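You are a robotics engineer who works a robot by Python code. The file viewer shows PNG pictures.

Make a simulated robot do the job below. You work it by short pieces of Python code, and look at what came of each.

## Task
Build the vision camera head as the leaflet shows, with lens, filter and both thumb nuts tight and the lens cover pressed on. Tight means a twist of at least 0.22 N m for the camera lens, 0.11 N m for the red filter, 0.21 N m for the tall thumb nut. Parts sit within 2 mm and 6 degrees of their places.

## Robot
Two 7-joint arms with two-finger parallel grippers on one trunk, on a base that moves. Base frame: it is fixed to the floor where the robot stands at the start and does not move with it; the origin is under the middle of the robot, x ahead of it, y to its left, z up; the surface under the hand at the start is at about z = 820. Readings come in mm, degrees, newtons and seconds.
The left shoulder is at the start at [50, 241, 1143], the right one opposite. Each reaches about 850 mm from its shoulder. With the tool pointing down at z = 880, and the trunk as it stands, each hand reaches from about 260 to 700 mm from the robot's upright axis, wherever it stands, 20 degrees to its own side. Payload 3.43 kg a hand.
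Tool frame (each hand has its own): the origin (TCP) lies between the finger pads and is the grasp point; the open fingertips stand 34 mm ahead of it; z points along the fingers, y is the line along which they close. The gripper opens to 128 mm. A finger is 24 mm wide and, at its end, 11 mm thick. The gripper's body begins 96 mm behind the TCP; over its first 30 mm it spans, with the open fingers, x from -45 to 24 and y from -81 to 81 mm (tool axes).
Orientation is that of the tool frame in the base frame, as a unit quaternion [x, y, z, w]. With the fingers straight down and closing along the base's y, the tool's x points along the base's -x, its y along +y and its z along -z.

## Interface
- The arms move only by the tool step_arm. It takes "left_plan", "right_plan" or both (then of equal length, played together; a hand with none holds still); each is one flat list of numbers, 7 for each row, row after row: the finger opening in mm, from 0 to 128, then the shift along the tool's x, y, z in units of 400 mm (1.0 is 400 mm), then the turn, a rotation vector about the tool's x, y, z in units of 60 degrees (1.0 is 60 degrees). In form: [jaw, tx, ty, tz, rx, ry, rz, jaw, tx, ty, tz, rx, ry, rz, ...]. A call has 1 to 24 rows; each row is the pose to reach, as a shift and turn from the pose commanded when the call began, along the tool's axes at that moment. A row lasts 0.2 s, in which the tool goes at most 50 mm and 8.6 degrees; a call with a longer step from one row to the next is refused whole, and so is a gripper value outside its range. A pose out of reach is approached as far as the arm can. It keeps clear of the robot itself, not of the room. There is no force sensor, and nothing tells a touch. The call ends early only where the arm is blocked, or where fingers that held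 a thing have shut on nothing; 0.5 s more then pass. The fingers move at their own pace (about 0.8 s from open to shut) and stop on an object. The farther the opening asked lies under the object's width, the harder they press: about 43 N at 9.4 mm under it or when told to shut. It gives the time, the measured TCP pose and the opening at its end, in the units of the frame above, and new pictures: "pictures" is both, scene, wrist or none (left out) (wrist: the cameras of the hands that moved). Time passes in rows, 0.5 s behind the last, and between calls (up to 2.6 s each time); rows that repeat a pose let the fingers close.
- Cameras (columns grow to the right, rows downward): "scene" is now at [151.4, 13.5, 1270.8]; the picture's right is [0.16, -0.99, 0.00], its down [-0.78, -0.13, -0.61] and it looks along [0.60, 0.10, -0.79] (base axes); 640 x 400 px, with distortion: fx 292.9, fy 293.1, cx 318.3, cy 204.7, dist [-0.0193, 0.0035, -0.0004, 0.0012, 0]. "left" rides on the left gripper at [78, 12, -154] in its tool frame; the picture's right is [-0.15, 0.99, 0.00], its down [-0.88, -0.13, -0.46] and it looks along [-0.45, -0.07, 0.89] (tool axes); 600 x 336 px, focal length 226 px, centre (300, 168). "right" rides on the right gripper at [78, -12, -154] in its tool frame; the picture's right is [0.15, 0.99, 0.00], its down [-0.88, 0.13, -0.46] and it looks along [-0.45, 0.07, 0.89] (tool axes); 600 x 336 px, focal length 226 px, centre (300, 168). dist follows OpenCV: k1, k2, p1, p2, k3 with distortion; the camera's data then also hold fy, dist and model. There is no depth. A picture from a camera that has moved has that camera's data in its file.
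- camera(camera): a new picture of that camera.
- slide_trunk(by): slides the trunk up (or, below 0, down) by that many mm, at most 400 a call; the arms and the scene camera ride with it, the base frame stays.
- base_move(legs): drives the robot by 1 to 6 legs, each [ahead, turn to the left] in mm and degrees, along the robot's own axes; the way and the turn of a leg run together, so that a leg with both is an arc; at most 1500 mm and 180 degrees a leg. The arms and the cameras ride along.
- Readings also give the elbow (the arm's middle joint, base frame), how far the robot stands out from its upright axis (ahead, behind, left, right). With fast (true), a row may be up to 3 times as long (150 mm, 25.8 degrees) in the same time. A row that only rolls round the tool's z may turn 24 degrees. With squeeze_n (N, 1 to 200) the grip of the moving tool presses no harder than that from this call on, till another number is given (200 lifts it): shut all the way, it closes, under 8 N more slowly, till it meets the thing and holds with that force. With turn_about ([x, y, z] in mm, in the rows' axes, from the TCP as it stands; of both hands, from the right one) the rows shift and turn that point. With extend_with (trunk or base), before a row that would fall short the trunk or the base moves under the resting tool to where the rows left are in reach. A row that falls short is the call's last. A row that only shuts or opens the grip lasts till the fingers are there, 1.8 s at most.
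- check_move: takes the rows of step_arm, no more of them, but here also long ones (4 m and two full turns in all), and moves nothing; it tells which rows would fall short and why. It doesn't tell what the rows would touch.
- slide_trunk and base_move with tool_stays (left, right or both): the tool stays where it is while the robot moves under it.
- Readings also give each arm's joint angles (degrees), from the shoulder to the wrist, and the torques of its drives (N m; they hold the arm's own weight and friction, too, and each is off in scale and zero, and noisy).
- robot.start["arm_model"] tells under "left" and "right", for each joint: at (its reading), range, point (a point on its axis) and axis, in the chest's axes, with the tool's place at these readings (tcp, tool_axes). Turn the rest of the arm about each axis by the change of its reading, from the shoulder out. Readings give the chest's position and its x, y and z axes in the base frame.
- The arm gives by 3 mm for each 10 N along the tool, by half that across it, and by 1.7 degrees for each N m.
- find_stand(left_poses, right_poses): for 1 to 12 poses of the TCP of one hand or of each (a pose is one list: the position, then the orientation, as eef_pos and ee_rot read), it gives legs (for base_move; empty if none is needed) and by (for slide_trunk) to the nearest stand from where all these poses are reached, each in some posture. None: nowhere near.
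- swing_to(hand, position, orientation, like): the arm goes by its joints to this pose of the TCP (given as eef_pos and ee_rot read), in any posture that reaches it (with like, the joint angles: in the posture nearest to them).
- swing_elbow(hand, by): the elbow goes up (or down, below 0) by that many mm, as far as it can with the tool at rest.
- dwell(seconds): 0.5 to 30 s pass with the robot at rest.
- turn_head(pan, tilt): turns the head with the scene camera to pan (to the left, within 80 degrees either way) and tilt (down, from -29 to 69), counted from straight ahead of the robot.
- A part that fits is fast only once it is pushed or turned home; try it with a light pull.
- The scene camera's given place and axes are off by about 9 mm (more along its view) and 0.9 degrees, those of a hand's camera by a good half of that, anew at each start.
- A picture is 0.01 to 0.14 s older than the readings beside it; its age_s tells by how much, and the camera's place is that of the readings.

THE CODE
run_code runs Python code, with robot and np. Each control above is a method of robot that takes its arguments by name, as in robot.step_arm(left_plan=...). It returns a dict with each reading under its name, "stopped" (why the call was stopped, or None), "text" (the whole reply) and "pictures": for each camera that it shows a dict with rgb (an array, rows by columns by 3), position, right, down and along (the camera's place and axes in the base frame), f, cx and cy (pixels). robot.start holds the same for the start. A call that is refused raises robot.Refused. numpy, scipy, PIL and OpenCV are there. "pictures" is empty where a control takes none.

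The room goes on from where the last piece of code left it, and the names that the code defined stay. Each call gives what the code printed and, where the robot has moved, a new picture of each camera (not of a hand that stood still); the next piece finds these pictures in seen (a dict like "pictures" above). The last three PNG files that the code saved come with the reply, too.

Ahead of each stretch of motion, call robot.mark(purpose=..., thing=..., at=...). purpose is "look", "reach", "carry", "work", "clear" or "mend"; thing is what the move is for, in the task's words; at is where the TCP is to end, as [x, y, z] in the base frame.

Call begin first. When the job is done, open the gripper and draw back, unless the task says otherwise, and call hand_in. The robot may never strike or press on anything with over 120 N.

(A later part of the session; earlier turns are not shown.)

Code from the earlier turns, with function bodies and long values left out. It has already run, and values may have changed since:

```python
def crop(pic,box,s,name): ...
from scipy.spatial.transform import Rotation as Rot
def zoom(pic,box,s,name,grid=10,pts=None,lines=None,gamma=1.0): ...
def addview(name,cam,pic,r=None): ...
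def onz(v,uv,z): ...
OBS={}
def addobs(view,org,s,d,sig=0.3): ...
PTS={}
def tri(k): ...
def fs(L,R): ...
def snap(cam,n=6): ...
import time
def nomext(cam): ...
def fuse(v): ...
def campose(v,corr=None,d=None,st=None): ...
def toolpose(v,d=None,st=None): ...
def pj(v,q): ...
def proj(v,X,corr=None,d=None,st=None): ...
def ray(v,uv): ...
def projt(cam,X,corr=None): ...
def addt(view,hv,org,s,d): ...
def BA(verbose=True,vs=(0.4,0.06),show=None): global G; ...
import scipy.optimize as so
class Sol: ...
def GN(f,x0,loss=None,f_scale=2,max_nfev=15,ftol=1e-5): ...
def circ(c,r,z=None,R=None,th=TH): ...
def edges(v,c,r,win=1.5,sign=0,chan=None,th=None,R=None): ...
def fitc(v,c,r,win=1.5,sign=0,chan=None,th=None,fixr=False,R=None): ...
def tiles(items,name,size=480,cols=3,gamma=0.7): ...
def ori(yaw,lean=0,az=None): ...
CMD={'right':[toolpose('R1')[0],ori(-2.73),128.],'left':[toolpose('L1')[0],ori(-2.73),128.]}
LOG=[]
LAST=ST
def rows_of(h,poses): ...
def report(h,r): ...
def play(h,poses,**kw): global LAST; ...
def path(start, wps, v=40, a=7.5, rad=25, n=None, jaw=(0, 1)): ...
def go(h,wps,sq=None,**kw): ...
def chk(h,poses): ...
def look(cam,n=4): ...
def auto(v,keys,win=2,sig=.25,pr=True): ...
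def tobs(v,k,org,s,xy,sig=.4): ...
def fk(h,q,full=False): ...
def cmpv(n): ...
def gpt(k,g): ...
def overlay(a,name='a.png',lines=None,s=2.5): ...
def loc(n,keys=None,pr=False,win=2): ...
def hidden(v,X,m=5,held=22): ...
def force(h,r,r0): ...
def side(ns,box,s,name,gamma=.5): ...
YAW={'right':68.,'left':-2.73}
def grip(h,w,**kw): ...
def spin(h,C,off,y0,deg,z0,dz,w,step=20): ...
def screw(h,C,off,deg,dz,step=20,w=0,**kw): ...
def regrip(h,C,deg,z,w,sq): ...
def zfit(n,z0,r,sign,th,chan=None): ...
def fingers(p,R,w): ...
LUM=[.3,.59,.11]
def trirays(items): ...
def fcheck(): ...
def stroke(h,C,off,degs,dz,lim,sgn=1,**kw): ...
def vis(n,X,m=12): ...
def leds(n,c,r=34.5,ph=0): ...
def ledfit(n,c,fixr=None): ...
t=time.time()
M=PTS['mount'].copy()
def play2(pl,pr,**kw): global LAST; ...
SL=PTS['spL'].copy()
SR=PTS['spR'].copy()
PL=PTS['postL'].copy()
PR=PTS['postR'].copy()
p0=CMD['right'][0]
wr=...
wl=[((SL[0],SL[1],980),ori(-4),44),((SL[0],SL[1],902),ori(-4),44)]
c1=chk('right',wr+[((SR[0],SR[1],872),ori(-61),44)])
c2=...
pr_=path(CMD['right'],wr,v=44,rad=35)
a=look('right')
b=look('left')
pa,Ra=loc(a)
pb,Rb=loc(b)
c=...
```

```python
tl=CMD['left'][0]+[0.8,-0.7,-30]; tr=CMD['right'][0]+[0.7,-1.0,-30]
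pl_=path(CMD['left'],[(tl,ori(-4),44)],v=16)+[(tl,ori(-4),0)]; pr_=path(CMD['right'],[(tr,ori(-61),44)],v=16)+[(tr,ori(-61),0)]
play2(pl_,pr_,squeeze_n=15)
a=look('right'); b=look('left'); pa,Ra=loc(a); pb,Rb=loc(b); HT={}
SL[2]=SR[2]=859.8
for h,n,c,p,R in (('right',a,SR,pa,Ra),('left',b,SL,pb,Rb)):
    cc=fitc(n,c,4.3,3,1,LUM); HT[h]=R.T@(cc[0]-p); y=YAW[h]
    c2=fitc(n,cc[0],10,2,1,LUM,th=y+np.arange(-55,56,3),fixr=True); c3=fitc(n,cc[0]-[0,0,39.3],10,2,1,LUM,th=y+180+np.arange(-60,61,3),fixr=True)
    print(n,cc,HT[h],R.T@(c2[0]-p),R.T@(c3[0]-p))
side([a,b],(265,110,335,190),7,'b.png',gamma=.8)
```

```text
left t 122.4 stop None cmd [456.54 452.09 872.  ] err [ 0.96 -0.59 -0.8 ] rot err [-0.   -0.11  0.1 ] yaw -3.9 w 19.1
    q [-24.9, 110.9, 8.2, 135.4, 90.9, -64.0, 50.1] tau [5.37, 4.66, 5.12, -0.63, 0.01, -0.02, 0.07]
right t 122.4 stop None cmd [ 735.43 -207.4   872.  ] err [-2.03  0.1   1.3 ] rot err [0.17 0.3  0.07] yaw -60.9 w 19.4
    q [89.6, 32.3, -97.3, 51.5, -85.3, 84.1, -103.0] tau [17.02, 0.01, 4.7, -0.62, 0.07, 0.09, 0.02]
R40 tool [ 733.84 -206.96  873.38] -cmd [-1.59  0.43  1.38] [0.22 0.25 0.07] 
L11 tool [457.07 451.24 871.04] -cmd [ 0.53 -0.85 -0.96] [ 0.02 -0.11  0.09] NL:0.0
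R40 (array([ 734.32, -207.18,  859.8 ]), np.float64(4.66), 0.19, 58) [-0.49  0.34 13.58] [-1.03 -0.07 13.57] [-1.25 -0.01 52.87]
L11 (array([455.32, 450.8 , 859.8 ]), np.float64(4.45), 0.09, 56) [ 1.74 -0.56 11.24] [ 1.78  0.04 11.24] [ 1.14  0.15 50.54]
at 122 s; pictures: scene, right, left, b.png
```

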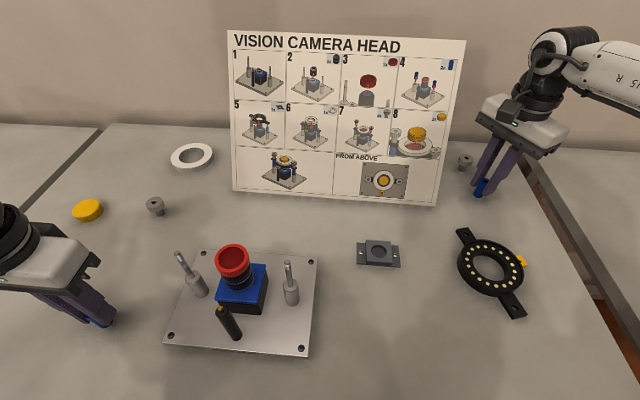

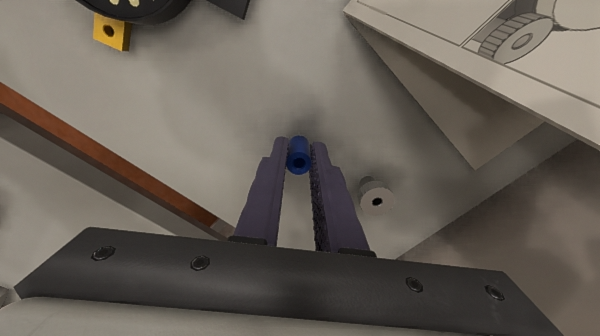

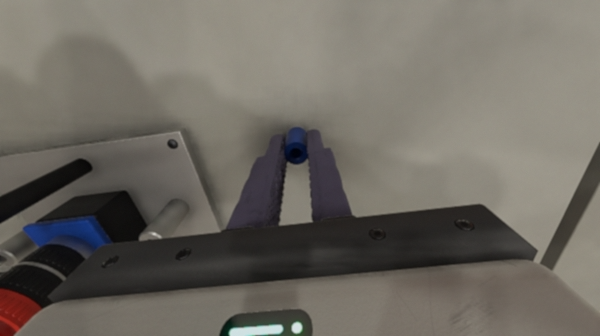

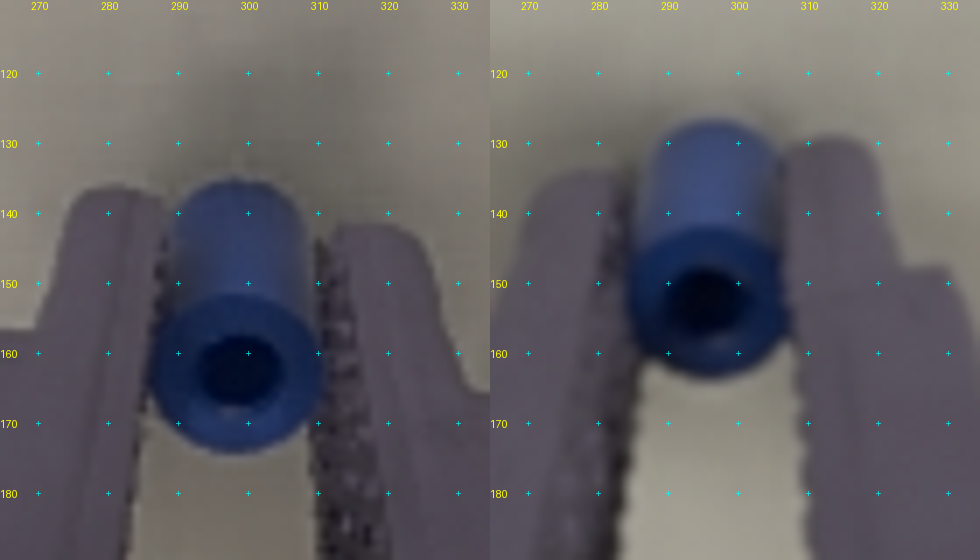

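```python
HT={'right':np.array([-1.1,0,13.6]),'left':np.array([1.5,0,11.2])}
robot.mark(purpose="carry", thing="blue spacers", at=[PL[0],PL[1],932])
tl=np.array([PL[0],PL[1],PL[2]+51+6])-ori(-4)@(HT['left']*[1,1,0]); l0=CMD['left'][0]; r0=CMD['right'][0]
wl=[((l0[0],l0[1],1020),ori(-4),0),((tl[0],tl[1],1025),ori(-4),0),(tl,ori(-4),0)]
wr=[((r0[0],r0[1],930),ori(-61),0),((640,-160,1010),ori(-40),0),((510,60,1020),ori(5),0)]
pr_=path(CMD['right'],wr,rad=30); play2(path(CMD['left'],wl,n=len(pr_),rad=30),pr_); YAW.update(right=5.)
def spcheck(h,P,keys):
    n=look(h); p,R=loc(n,keys); c=p+R@HT[h]; y=YAW[h]
    cc=fitc(n,c,4.4,2,1,LUM); bot=p+R@(HT[h]+[0,0,39.8]); print('   hole in tool',R.T@(cc[0]-p),cc[1:],'bottom - post',bot-P); return n,c,bot
b,c,bot=spcheck('left',PL,['NL','NR','pin','FR'])
a=look('right'); loc(a,['NL','NR','FR','pin']); s=look('scene'); loc(s,['NL','NR','FR'])
L=[circ(c,10),circ(bot,10),circ(PL,3)]
tiles([(v,bot+[0,0,10],45,l) for l in ([],L) for v in (b,a,s)],'b.png')
```

```text
left t 125.4 stop None cmd [ 503.02  312.93 1002.58] err [-0.52 -0.73  0.42] rot err [ 0.11 -0.12  0.1 ] yaw -3.9 w 19.1
    q [-37.7, 136.7, 49.4, 124.2, 120.6, -71.8, 61.5] tau [8.28, 1.05, 5.07, -3.72, 0.02, 0.11, 0.01]
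right t 125.4 stop None cmd [ 510.   60. 1020.] err [-2.4  2.3  1.2] rot err [ 0.01 -0.23 -0.19] yaw 4.8 w 19.4
    q [106.9, 24.2, -87.2, 108.5, -72.5, 94.1, -102.4] tau [12.24, 0.81, 5.79, -1.94, 0.03, -0.01, 0.0]
L12 tool [ 502.58  312.13 1003.32] -cmd [-0.44 -0.8   0.74] [ 0.1  -0.1   0.11] NL:0.1 NR:0.0 pin:0.0 FR:0.1
   hole in tool [ 1.47 -0.5  11.2 ] (np.float64(4.68), 0.1, 60) bottom - post [-0.35 -0.71  6.74]
R41 tool [ 509.1    62.92 1021.03] -cmd [-0.9   2.92  1.03] [ 0.03 -0.23 -0.16] NL:0.1 NR:0.1 FR:0.1 pin:0.2
S15 [-0.03 -0.14 -0.03  0.01 -0.    0.01] NL:0.1 NR:0.0 FR:0.1
at 125 s; pictures: scene, right, left, b.png
```

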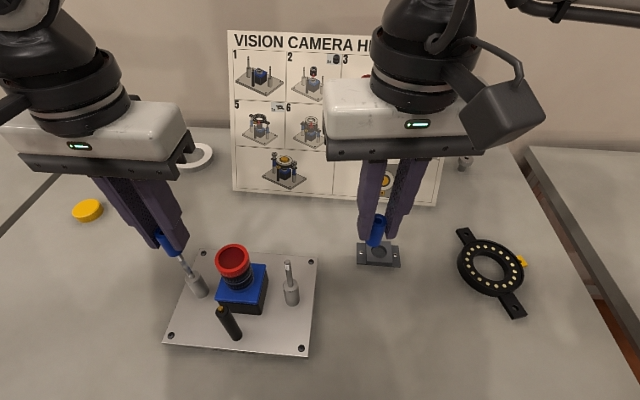

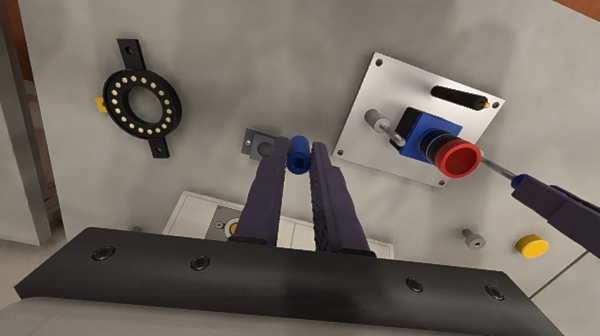

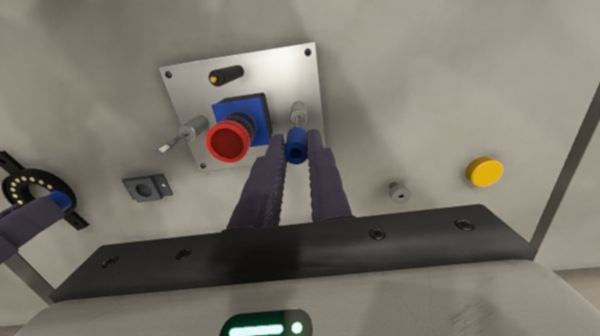

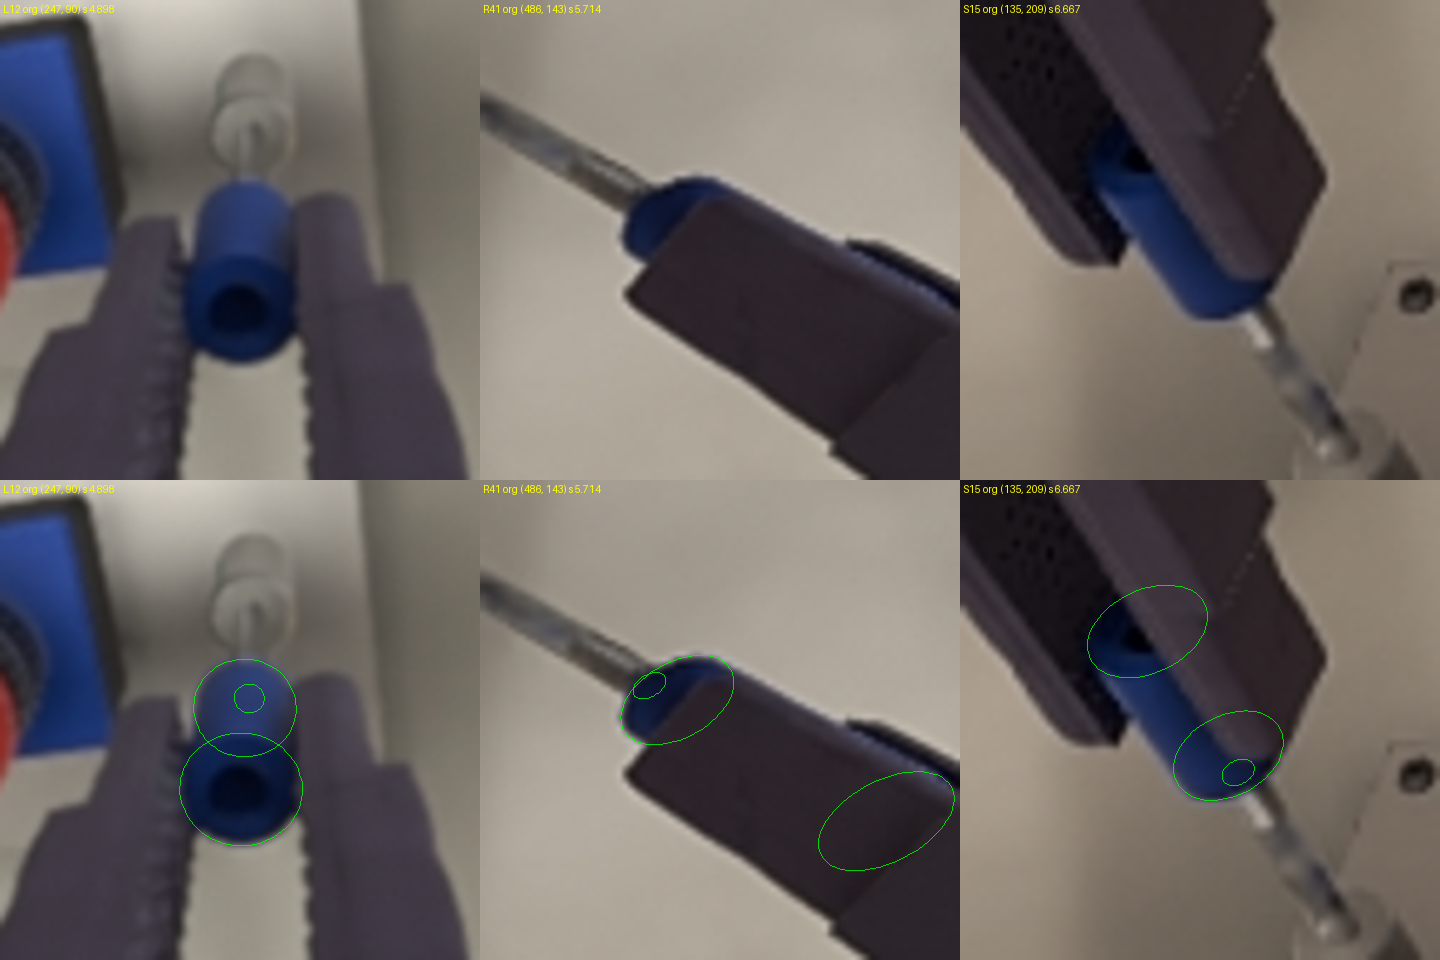

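```python
REF=LAST
go('left',[(CMD['left'][0]+[0.3,0.7,-3],ori(-4),0),(CMD['left'][0]+[0.3,0.7,-13],ori(-4),0)],v=4,rad=1); force('left',LAST,REF)
b,c,bot=spcheck('left',PL,['NL','NR','pin','FR'])
e=bot-PL; assert e[2]<-4.5 and np.hypot(*e[:2])<1.6
go('left',[(CMD['left'][0]+[-e[0]*.7,-e[1]*.7,881-bot[2]],ori(-4),0)],v=15); force('left',LAST,REF)
b,c,bot=spcheck('left',PL,['NL','NR','pin'])
a=look('right'); loc(a,['NL','NR','FR','pin']); s=look('scene'); loc(s,['NL','NR','FR'])
tiles([(v,bot+[0,0,10],45,[]) for v in (b,a,s)],'b.png')
```

```text
left t 126.6 stop None cmd [503.32 313.63 989.58] err [-1.02 -1.13  0.62] rot err [-0.11  0.   -0.01] yaw -4.0 w 19.1
    q [-38.7, 136.5, 48.1, 125.2, 118.7, -69.9, 61.9] tau [7.68, 0.96, 4.59, -3.29, -0.21, -0.32, 0.1]
    F on tool (chest axes) [ 0.1  -1.94  1.21] dtau [-0.6  -0.09 -0.48  0.43 -0.23 -0.43  0.09]
L13 tool [502.73 313.45 990.06] -cmd [-0.59 -0.17  0.48] [-0.09 -0.1   0.03] NL:0.1 NR:0.1 pin:0.2 FR:0.1
   hole in tool [ 1.54 -0.53 11.2 ] (np.float64(4.63), 0.16, 60) bottom - post [-0.21  0.45 -6.52]
left t 128.2 stop None cmd [503.47 313.31 931.52] err [-0.67  0.59  1.78] rot err [-0.01 -0.23 -0.01] yaw -4.0 w 19.1
    q [-45.0, 138.9, 43.3, 127.0, 110.4, -61.5, 65.8] tau [6.49, 1.57, 3.82, -2.48, -0.02, 0.19, 0.05]
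    F on tool (chest axes) [0.12 0.4  6.58] dtau [-1.79  0.52 -1.25  1.24 -0.04  0.08  0.04]
L14 tool [503.32 313.04 933.25] -cmd [-0.15 -0.27  1.74] [ 0.02 -0.26  0.01] NL:0.0 NR:0.3 pin:0.2
   hole in tool [ 1.82 -0.28 11.2 ] (np.float64(5.35), 0.21, 39) bottom - post [  0.53   0.13 -63.33]
R42 tool [ 509.26   62.7  1021.21] -cmd [-0.74  2.7   1.21] [ 0.12 -0.17 -0.2 ] NL:0.1 NR:0.2 FR:0.1 pin:0.2
S16 [ 0.03 -0.12 -0.05  0.01  0.    0.01] NL:0.1 NR:0.0 FR:0.1
at 128 s; pictures: scene, left, b.png
```

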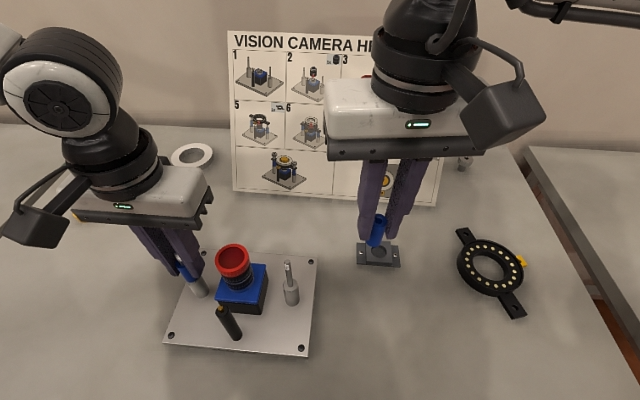

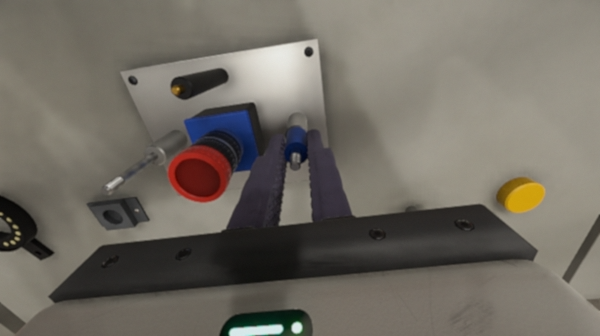

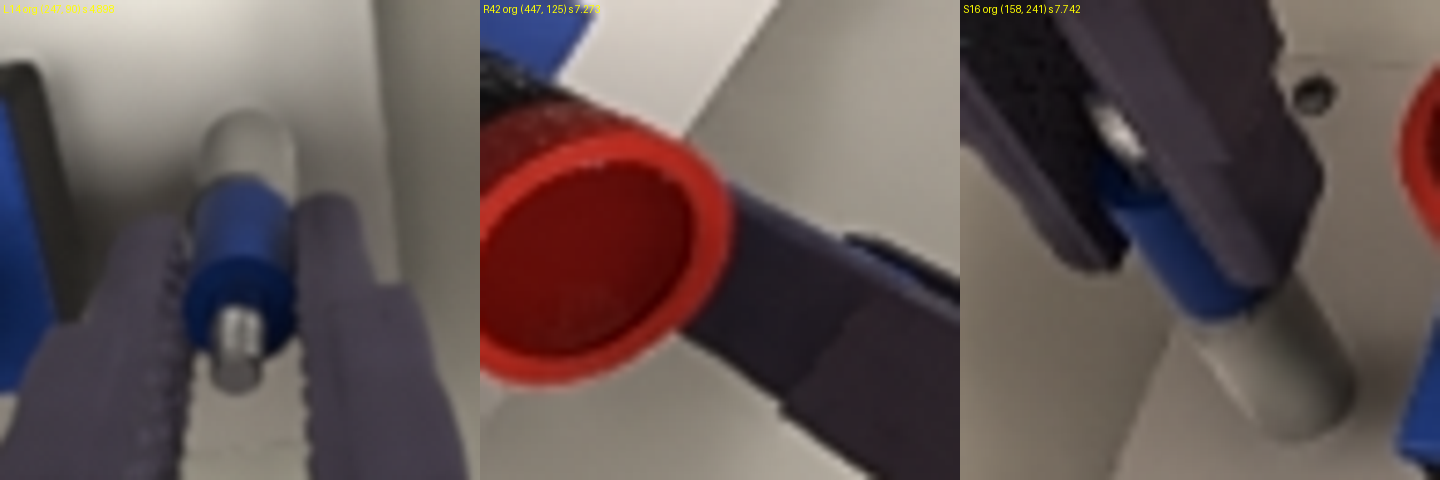

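```python
robot.mark(purpose="clear", thing="left blue spacer", at=[580,450,1040])
l0=CMD['left'][0]
play('left',[(l0+[0,0,1],ori(-4),36)]*3+path((l0,ori(-4),36),[((l0[0],l0[1],1005),ori(-4),36)],v=30))
robot.mark(purpose="carry", thing="right blue spacer", at=[PR[0],PR[1],935])
tr=np.array([PR[0]+0.6,PR[1]-1.2,PR[2]+53.4+5])-ori(10)@(HT['right']*[1,1,0])
pr_=path(CMD['right'],[((tr[0],tr[1],1022),ori(10),0),(tr,ori(10),0)],v=28,rad=15)
play2(path(CMD['left'],[((580,450,1040),ori(-4),118)]),pr_); YAW.update(right=10.)
a,c,bot=spcheck('right',PR,['NL','NR','pin','FL'])
b=look('left'); loc(b,['NL','NR','FL','pin']); s=look('scene'); loc(s,['NL','NR','FL'])
L=[circ(c,10),circ(bot,10),circ(PR,3)]
tiles([(v,bot+[0,0,10],45,L) for v in (a,b,s)]+[(v,PL-[0,0,40],45,[circ(PL,10,882),circ(PL,10,922)]) for v in (a,b,s)],'b.png')
```

```text
left t 130.5 stop None cmd [ 503.47  313.31 1005.  ] err [-2.27  0.39 -1.8 ] rot err [-0.01 -0.23 -0.01] yaw -4.0 w 36.4
    q [-37.1, 136.3, 48.9, 124.6, 120.5, -71.7, 61.2] tau [7.47, 1.75, 5.47, -4.29, 0.09, 0.01, 0.06]
left t 132.2 stop None cmd [ 580.  450. 1040.] err [ 0.4  1.2 -2.5] rot err [-0.11  0.12 -0.01] yaw -4.0 w 118.4
    q [-35.3, 123.5, 43.1, 103.4, 116.9, -86.5, 32.9] tau [8.57, 3.89, 6.19, -3.14, -0.05, -0.01, 0.09]
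right t 132.2 stop None cmd [ 490.74  168.12 1003.97] err [0.26 2.08 0.23] rot err [ 0.1   0.12 -0.02] yaw 10.0 w 19.4
    q [105.5, 5.0, -87.5, 97.9, -74.0, 91.4, -99.2] tau [12.65, 1.58, 5.88, -1.77, -0.05, -0.05, 0.06]
R43 tool [ 491.62  170.55 1004.17] -cmd [0.88 2.43 0.2 ] [ 0.15  0.11 -0.11] NL:0.1 NR:0.2 pin:0.1 FL:0.2
   hole in tool [-0.48 -0.2  13.6 ] (np.float64(4.5), 0.09, 60) bottom - post [1.37 1.37 5.2 ]
L15 tool [ 580.37  450.81 1038.06] -cmd [ 0.37  0.81 -1.94] [-0.07  0.11 -0.09] NL:0.1 NR:0.1 FL:0.1 pin:0.2
S17 [ 0.   -0.12  0.03  0.01  0.    0.01] NL:0.0 NR:0.0 FL:0.0
at 132 s; pictures: scene, right, left, b.png
```

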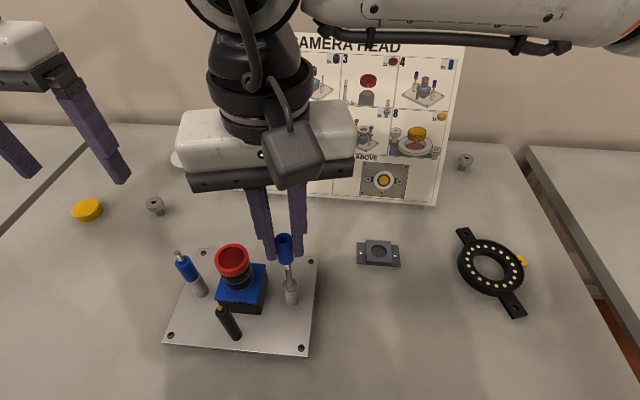

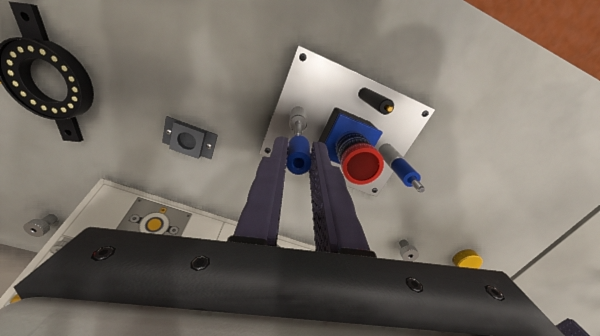

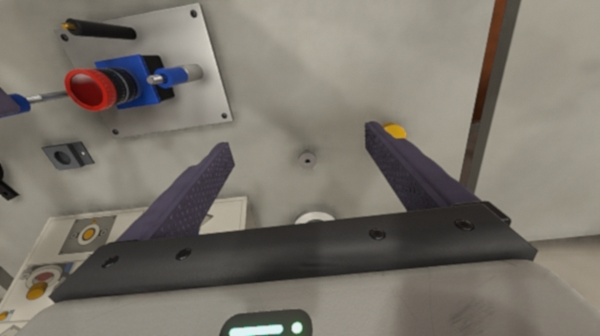

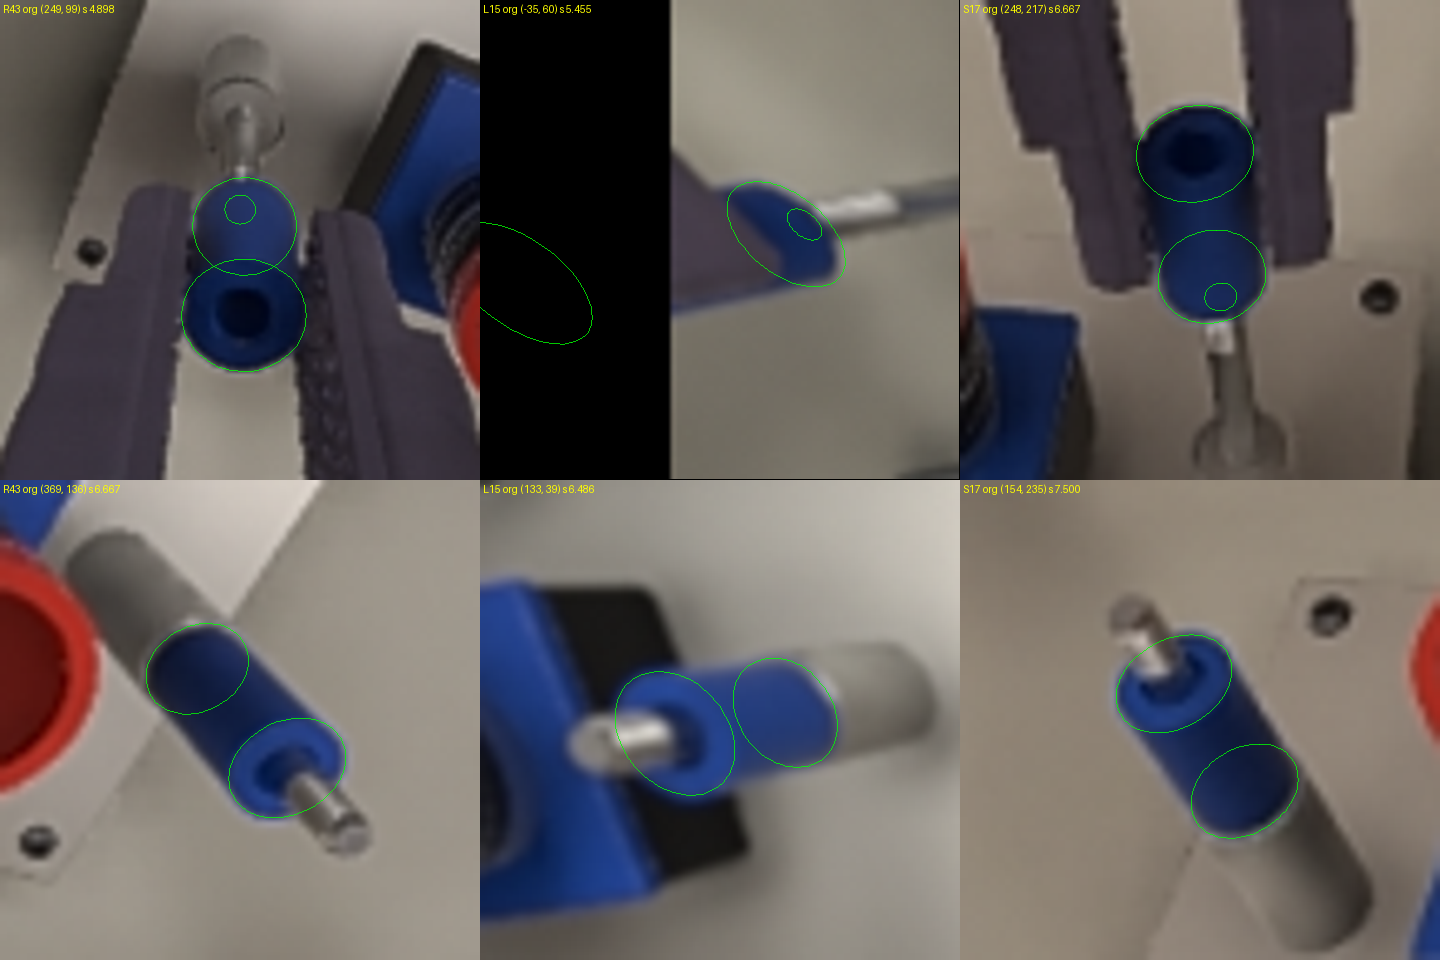

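```python
REF=LAST; HT['right']=np.array([-0.9,0,13.6])
go('right',[(CMD['right'][0]+[-1.2,-1.4,-2.5],ori(10),0),(CMD['right'][0]+[-1.2,-1.4,-11.5],ori(10),0)],v=3.5,rad=1); force('right',LAST,REF)
a,c,bot=spcheck('right',PR,['NL','NR','pin','FL'])
e=bot-PR; assert e[2]<-4.5 and np.hypot(*e[:2])<1.6
go('right',[(CMD['right'][0]+[-e[0]*.7,-e[1]*.7,881.5-bot[2]],ori(10),0)],v=15); force('right',LAST,REF)
a,c,bot=spcheck('right',PR,['NL','NR','pin'])
b=look('left'); loc(b,['NL','NR','FL','pin']); s=look('scene'); loc(s,['NL','NR','FL'])
tiles([(v,bot+[0,0,10],45,[]) for v in (a,b,s)],'b.png')
RC=PTS['ringC'].copy(); RA=12.76
def ringmodel(c,ang,R=None):
    # c: centre of the underside
    Z=Rot.from_euler('z',ang,degrees=True).as_matrix() if R is None else R
    L=[circ([0,0,19],50),circ([0,0,19],47.8),circ([0,0,0],50),circ([0,0,15],28),circ([0,0,0],28),circ([72,0,8],4.6),circ([-72,0,8],4.6),circ([0,-60,8],3.2)]
    for s in (1,-1): L.append(np.array([[s*48,12,8],[s*85,12,8],[s*85,-12,8],[s*48,-12,8]]))
    return [c+l@Z.T for l in L]
L=ringmodel(np.r_[RC[:2],820],RA)
tiles([('R2',RC+[30,0,0],70,L),('R39',RC+[40,-30,0],70,L),('R1',RC,110,L),('S4',RC,100,L)],'a.png',size=700,cols=2,gamma=.45)
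```

```text
right t 133.5 stop None cmd [489.54 166.72 992.47] err [-0.64  1.38  0.73] rot err [ 0.23  0.02 -0.13] yaw 9.9 w 19.4
    q [104.5, 5.5, -88.4, 99.5, -75.3, 90.2, -98.4] tau [12.2, 0.43, 5.72, -0.53, 0.5, 0.27, 0.07]
    F on tool (chest axes) [2.59 1.38 0.45] dtau [-0.45 -1.15 -0.16  1.24  0.55  0.32  0.01]
R44 tool [489.66 168.48 993.26] -cmd [0.12 1.76 0.79] [ 0.27 -0.01 -0.19] NL:0.1 NR:0.1 pin:0.2 FL:0.2
   hole in tool [-0.48 -0.17 13.6 ] (np.float64(4.48), 0.09, 60) bottom - post [-0.67 -0.62 -5.71]
right t 135.0 stop None cmd [490.   167.16 934.11] err [0.6  0.94 1.89] rot err [ 0.23  0.02 -0.02] yaw 10.0 w 19.4
    q [99.2, 5.4, -93.5, 101.4, -81.6, 85.3, -97.2] tau [11.19, 0.91, 4.18, 0.58, 0.81, 0.51, 0.03]
    F on tool (chest axes) [3.9  2.75 3.51] dtau [-1.46 -0.67 -1.7   2.35  0.86  0.56 -0.03]
R45 tool [490.02 168.7  935.39] -cmd [0.02 1.54 1.28] [ 0.28  0.01 -0.1 ] NL:0.0 NR:0.3 pin:0.2
   hole in tool [-0.67  0.   13.6 ] (np.float64(4.25), 0.17, 31) bottom - post [ -0.33  -0.39 -63.59]
L16 tool [ 580.04  450.99 1037.62] -cmd [ 0.04  0.99 -2.38] [ 0.    0.09 -0.05] NL:0.1 NR:0.1 FL:0.1 pin:0.0
S18 [-0.02 -0.12  0.02  0.01  0.    0.01] NL:0.0 NR:0.0 FL:0.0
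at 135 s; pictures: scene, right, b.png, a.png
```

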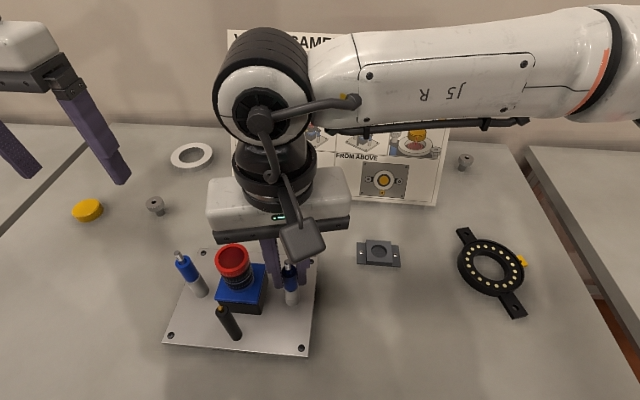

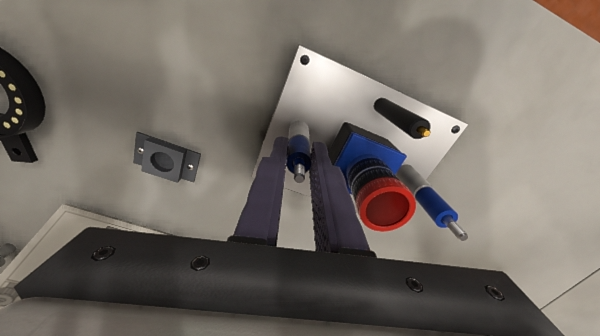

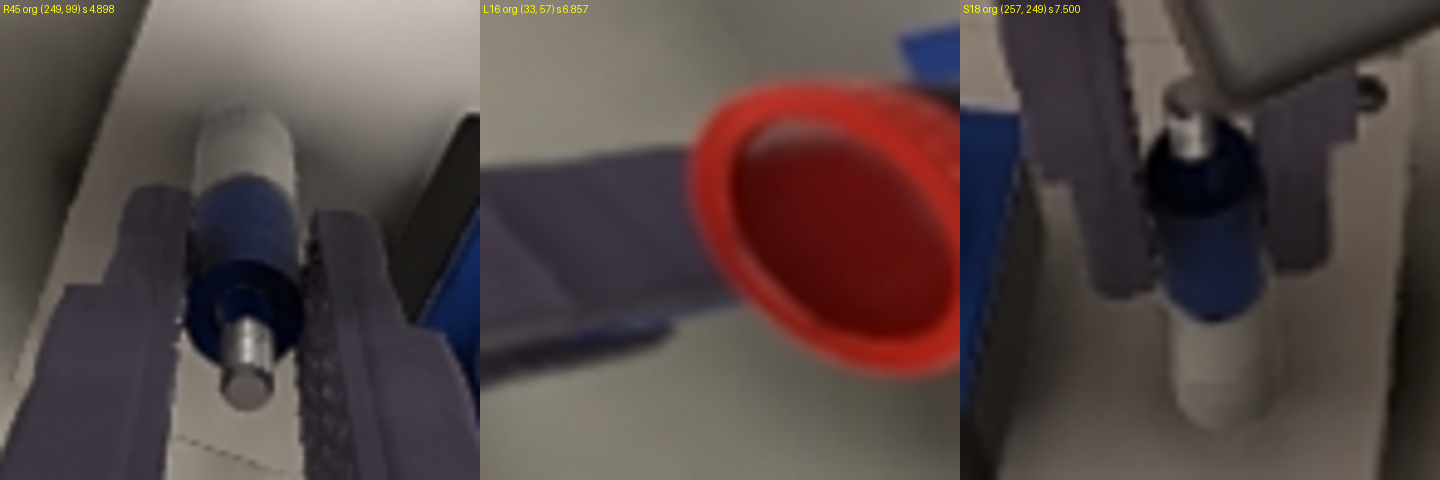

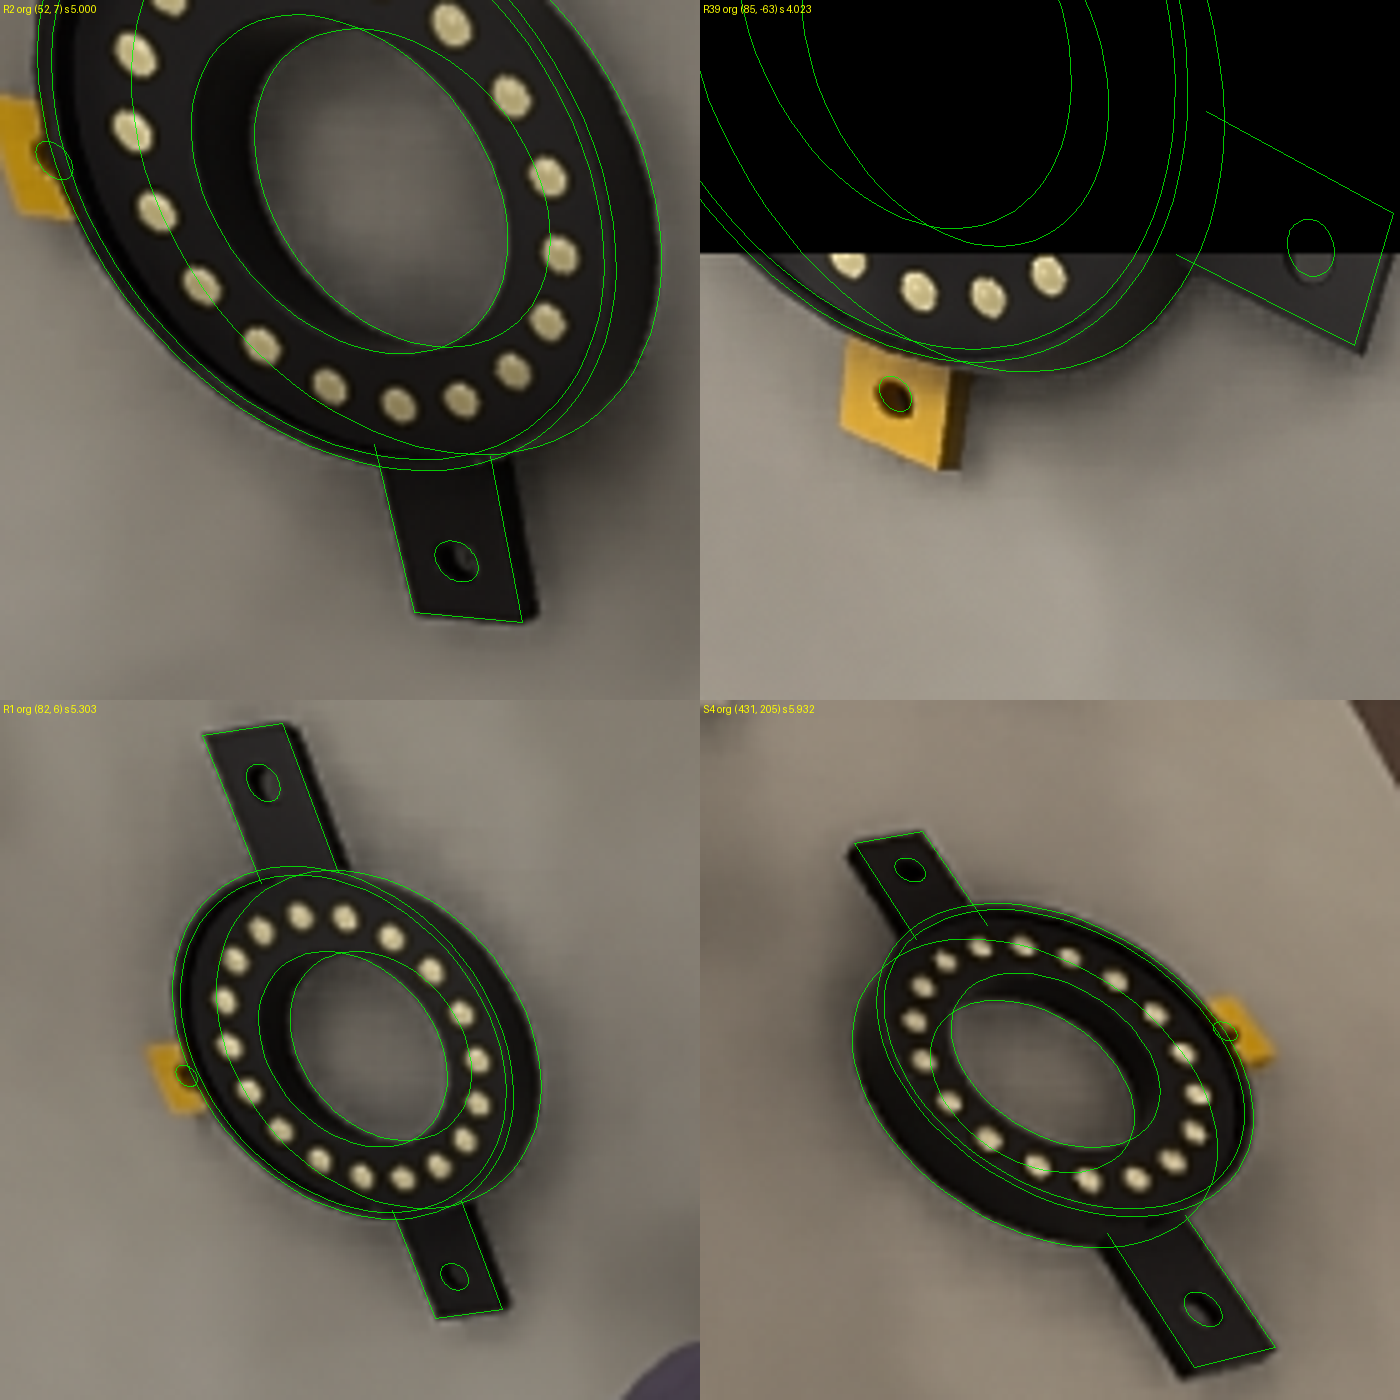

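```python
r0=CMD['right'][0]
robot.mark(purpose="clear", thing="right blue spacer", at=[r0[0],r0[1],1010])
play('right',[(r0+[0,0,1],ori(10),36)]*2)
robot.mark(purpose="reach", thing="ring light", at=[RC[0],RC[1],856.5])
YG=RA+45
wr=[((r0[0],r0[1],1018),ori(10),36),((RC[0],RC[1],960),ori(YG-3),120),((RC[0]+0.8,RC[1],880),ori(YG),120)]
assert 'every row' in chk('right',wr)['text']
go('right',wr,rad=28); YAW['right']=YG
a=look('right'); p,R=loc(a); lf=ledfit(a,RC); print(lf,lf[0]-p)
overlay(a,lines=ringmodel(np.r_[RC[:2],820],RA),s=2)
```

```text
right t 136.0 stop None cmd [490.   167.16 935.11] err [-1.5   0.84  0.29] rot err [-0.24  0.09 -0.13] yaw 9.9 w 36.6
    q [99.3, 5.1, -93.6, 101.2, -81.4, 85.7, -97.2] tau [13.25, 0.54, 5.88, -1.24, 0.04, 0.08, 0.01]
right hand would fall short: row 2, 3 (row 2: joint 7 at its end (1 is at the shoulder); short by 40.0 mm and 6.0 degrees; another posture of the arm reaches the last pose; with extend_with the robot looks for a place from which the rows are in reach)
Traceback (most recent call last):
  File "code60", line 8, in <module>
    assert 'every row' in chk('right',wr)['text']
           ^^^^^^^^^^^^^^^^^^^^^^^^^^^^^^^^^^^^^^
AssertionError
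at 136 s; pictures: scene, right
```

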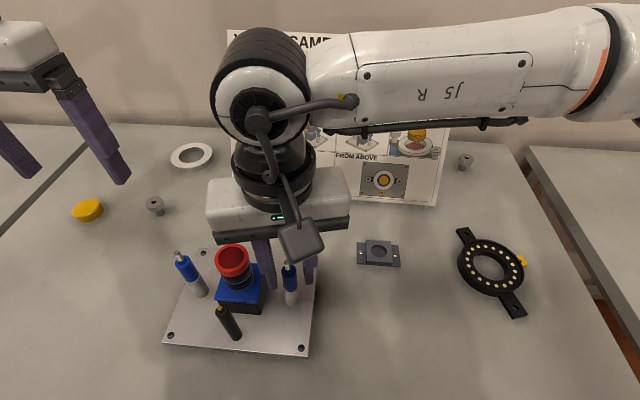

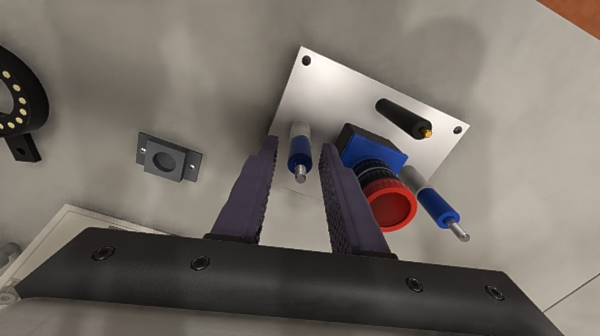

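```python
YG=RA-45
wr=[((r0[0],r0[1],1018),ori(6),36),((RC[0],RC[1],960),ori(YG+3),120),((RC[0]+0.8,RC[1],880),ori(YG),120)]
assert 'every row' in chk('right',wr)['text']
go('right',wr,rad=28); YAW['right']=YG
a=look('right'); p,R=loc(a); lf=ledfit(a,RC); print(lf,lf[0]-p)
overlay(a,lines=ringmodel(np.r_[RC[:2],820],RA),s=2)
```

```text
every row is in reach
right t 139.3 stop None cmd [ 555.37 -159.84  880.  ] err [ 0.53 -0.86  0.5 ] rot err [ 0.06  0.22 -0.17] yaw -32.4 w 119.9
    q [94.4, 58.4, -100.4, 109.9, -89.9, 83.1, -99.1] tau [11.07, -0.19, 6.19, -0.23, -0.05, -0.03, 0.06]
R46 tool [ 556.48 -161.12  880.27] -cmd [ 1.11 -1.28  0.27] [ 0.04  0.19 -0.21] 
(array([ 555.22, -160.84,  835.24]), np.float64(37.86), np.float64(-7.26), 18) [ -1.27   0.28 -45.03]
at 139 s; pictures: scene, right, a.png
```

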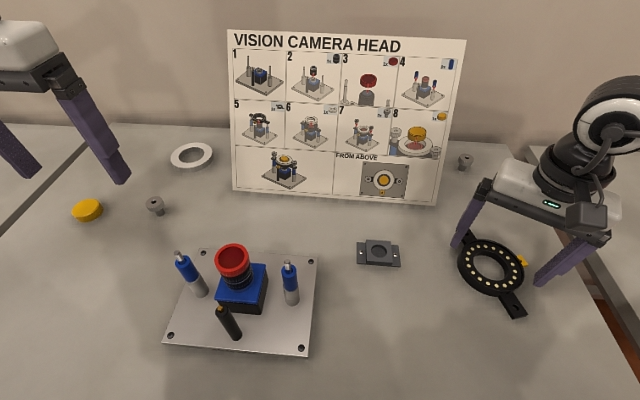

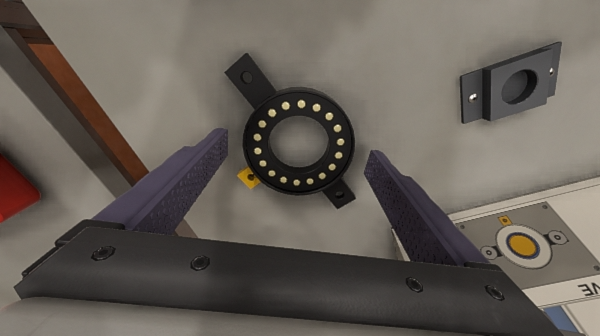

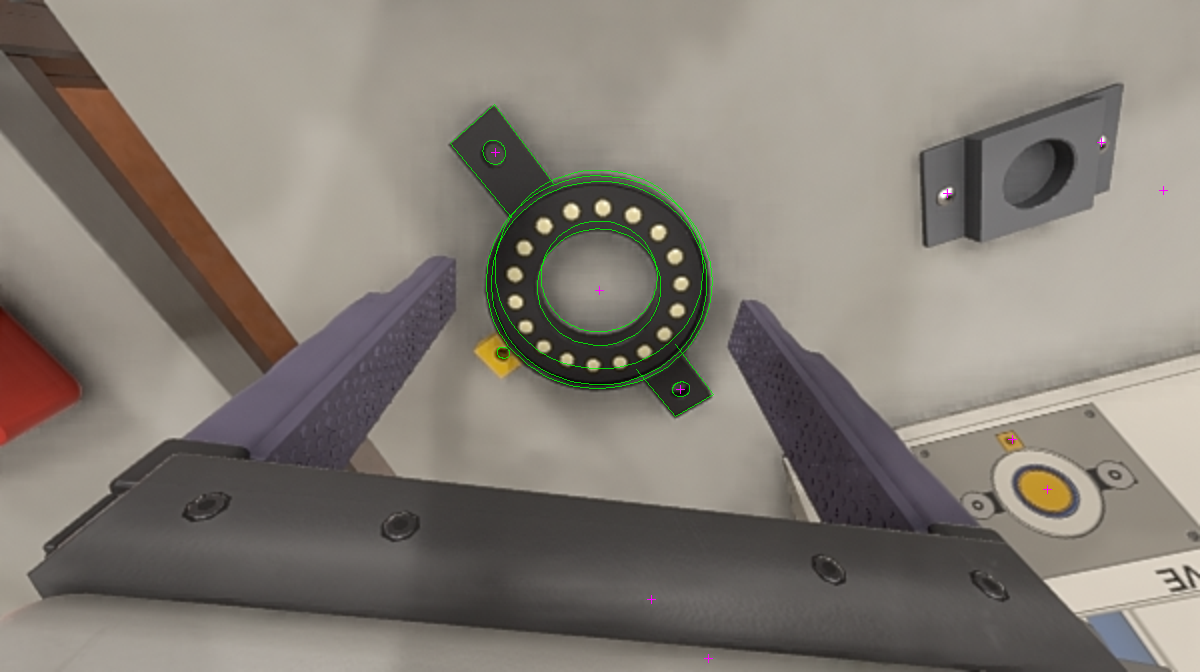

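```python
tp=CMD['right'][0]+[-0.9,0.2,-23.8]
play('right',path(CMD['right'],[(tp,ori(YG),120)],v=14)+[(tp,ori(YG),0)],squeeze_n=25)
a=look('right'); p,R=loc(a); lf=ledfit(a,RC); print(lf,R.T@(lf[0]-p))
def ringpose(n,c,Rr):
    uv=leds(n,c,37.9); k=np.radians(np.arange(18)*20.); Q=37.86*np.c_[np.cos(k),np.sin(k),0*k]
    u0=proj(n,c+Q@Rr.T); j=np.linalg.norm(uv[:,None]-u0[None],axis=2).argmin(1)
    f=lambda x:(proj(n,c+x[:3]+Q[j]@(Rot.from_rotvec(np.radians(x[3:])).as_matrix()@Rr).T)-uv).ravel()
    s=so.least_squares(f,np.zeros(6),loss='cauchy',f_scale=.2); print('   ring',len(uv),s.x,'rms',np.sqrt(np.mean(s.fun**2)).round(2))
    return c+s.x[:3],Rot.from_rotvec(np.radians(s.x[3:])).as_matrix()@Rr
Z=lambda a:Rot.from_euler('z',a,degrees=True).as_matrix()
ringpose('R46',ledfit('R46',RC)[0],Z(12.74)); ringpose(a,lf[0],Z(lf[2]+20))
RT=R.T@(lf[0]-p); RRT=R.T@Z(lf[2]+20); RG=a
PA=np.degrees(np.arctan2(*(PL-PR)[[1,0]])); print(PA,np.degrees(np.arctan2(*(PTS['NL']+PTS['FL']-PTS['NR']-PTS['FR'])[[1,0]])),np.linalg.norm(PL-PR))
tiles([(a,RC,100,ringmodel(np.r_[lf[0][:2],820],lf[2]+20))],'a.png',size=1100,gamma=.45)
```

```text
right t 141.5 stop None cmd [ 554.47 -159.64  856.2 ] err [-1.97  1.04  2.  ] rot err [ 0.06  0.22 -0.17] yaw -32.4 w 99.4
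    q [91.8, 58.1, -101.4, 110.1, -92.3, 80.5, -98.4] tau [11.4, -0.35, 5.83, 0.01, -0.07, 0.14, 0.14]
R47 tool [ 553.24 -158.4   857.66] -cmd [-1.23  1.24  1.46] [ 0.02  0.14 -0.21] 
(array([ 555.06, -159.64,  835.24]), np.float64(37.87), np.float64(-7.27), 18) [-2.25 -0.05 22.41]
   ring 18 [ 0.01  0.01 -0.03 -0.08  0.01 -0.01] rms 0.03
   ring 18 [-0.02  0.01  0.02 -0.1  -0.02 -0.02] rms 0.04
85.89257788569142 85.90879083787941 143.88769232672166
at 142 s; pictures: scene, right, a.png
```

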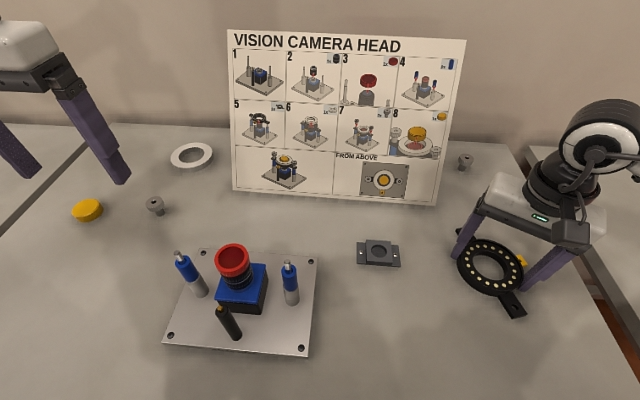

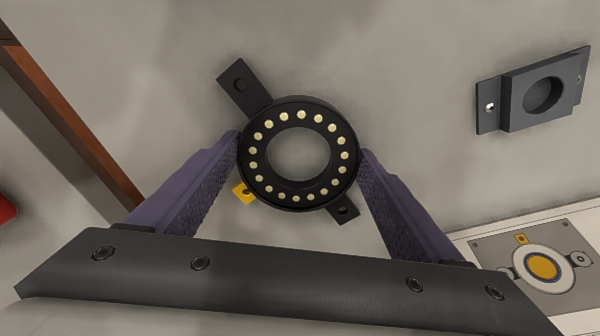

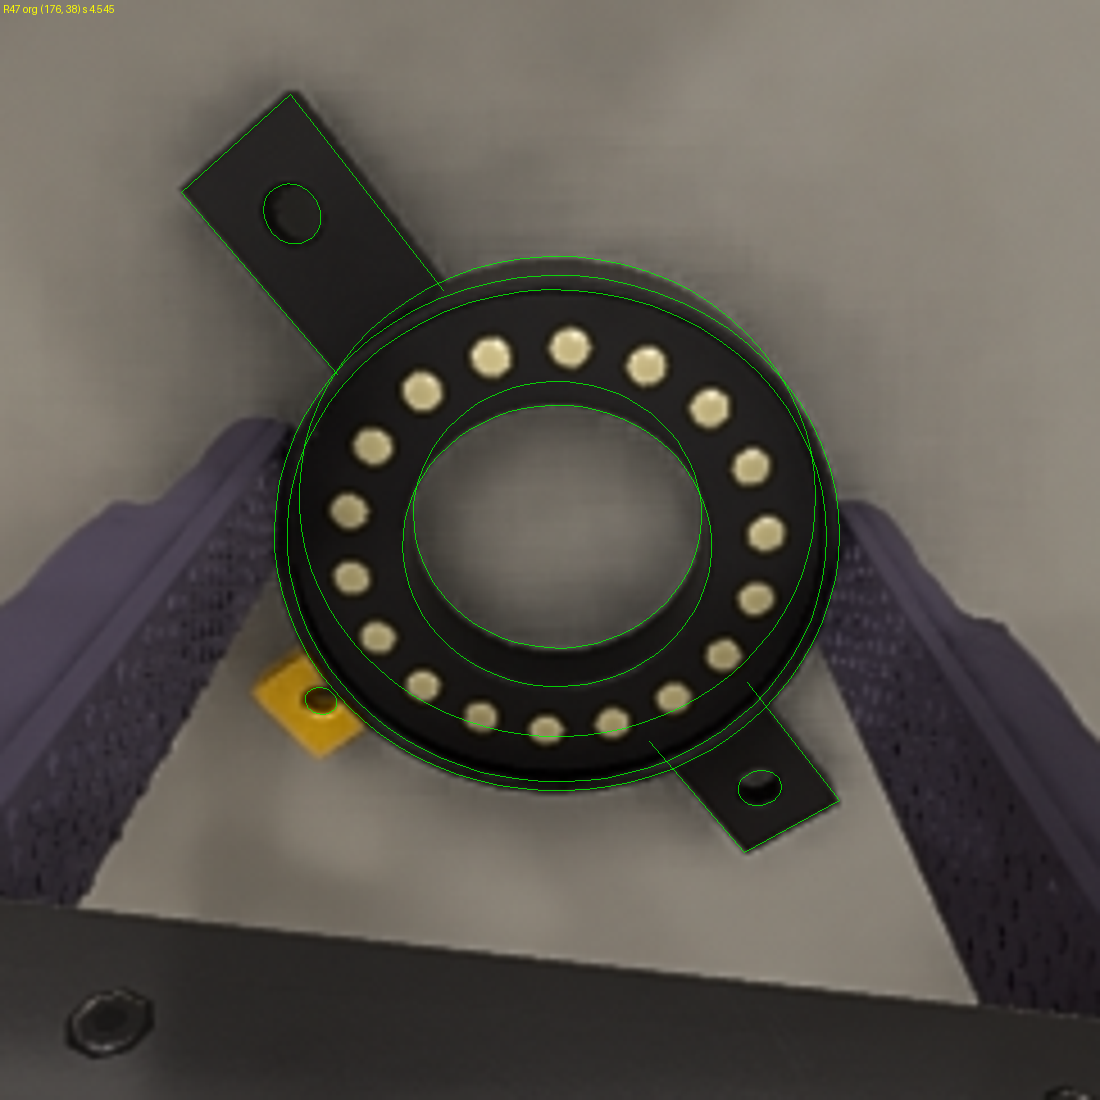

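```python
DF=PTS['diff'].copy()
tiles([(n,DF-[0,0,6],62,[circ(DF,29),circ(DF,47.3),circ(DF,47.3,820),circ(DF,29,820)]) for n in ('R37','S11')],'a.png',size=700,gamma=1)
for ln in (7,9,11,13):
    R=ori(5,ln); t=np.array([DF[0],DF[1],825.5])-R[:,2]*34; print(ln,t,end=' '); chk('left',[(t+[-10,0,60],R,118),(t,R,118)])
YF=YG+(PA-180)-(lf[2]+20); print(YF)
tf=np.array([M[0],M[1],PL[2]+5+15.24])-ori(YF)@RT; print(tf)
r0=CMD['right'][0]
wr=[((r0[0],r0[1],885),ori(YG),0),((540,-40,1015),ori(YG-50),0),((tf[0],tf[1],1015),ori(YF),0),(tf,ori(YF),0)]
chk('right',wr)
```

```text
7 [833.19 429.78 859.25] left hand would fall short: row 1, 2 (row 1: joint 1, 2 at its end (1 is at the shoulder); short by 67.0 mm and 3.0 degrees; another posture of the arm reaches the last pose; with extend_with the robot looks for a place from which the rows are in reach)
9 [832.02 429.68 859.08] left hand would fall short: row 1, 2 (row 1: joint 1, 2 at its end (1 is at the shoulder); short by 58.0 mm and 2.0 degrees; another posture of the arm reaches the last pose; with extend_with the robot looks for a place from which the rows are in reach)
11 [830.86 429.58 858.88] left hand would fall short: row 1, 2 (row 1: joint 1, 2 at its end (1 is at the shoulder); short by 51.0 mm and 2.0 degrees; another posture of the arm reaches the last pose; with extend_with the robot looks for a place from which the rows are in reach)
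13 [829.7  429.48 858.63] left hand would fall short: row 1, 2 (row 1: joint 1, 2 at its end (1 is at the shoulder); short by 43.0 mm and 2.0 degrees; another posture of the arm reaches the last pose; with extend_with the robot looks for a place from which the rows are in reach)
-139.07742211430858
[498.1  242.7  988.23]
every row is in reach
at 142 s; pictures: scene, a.png
```

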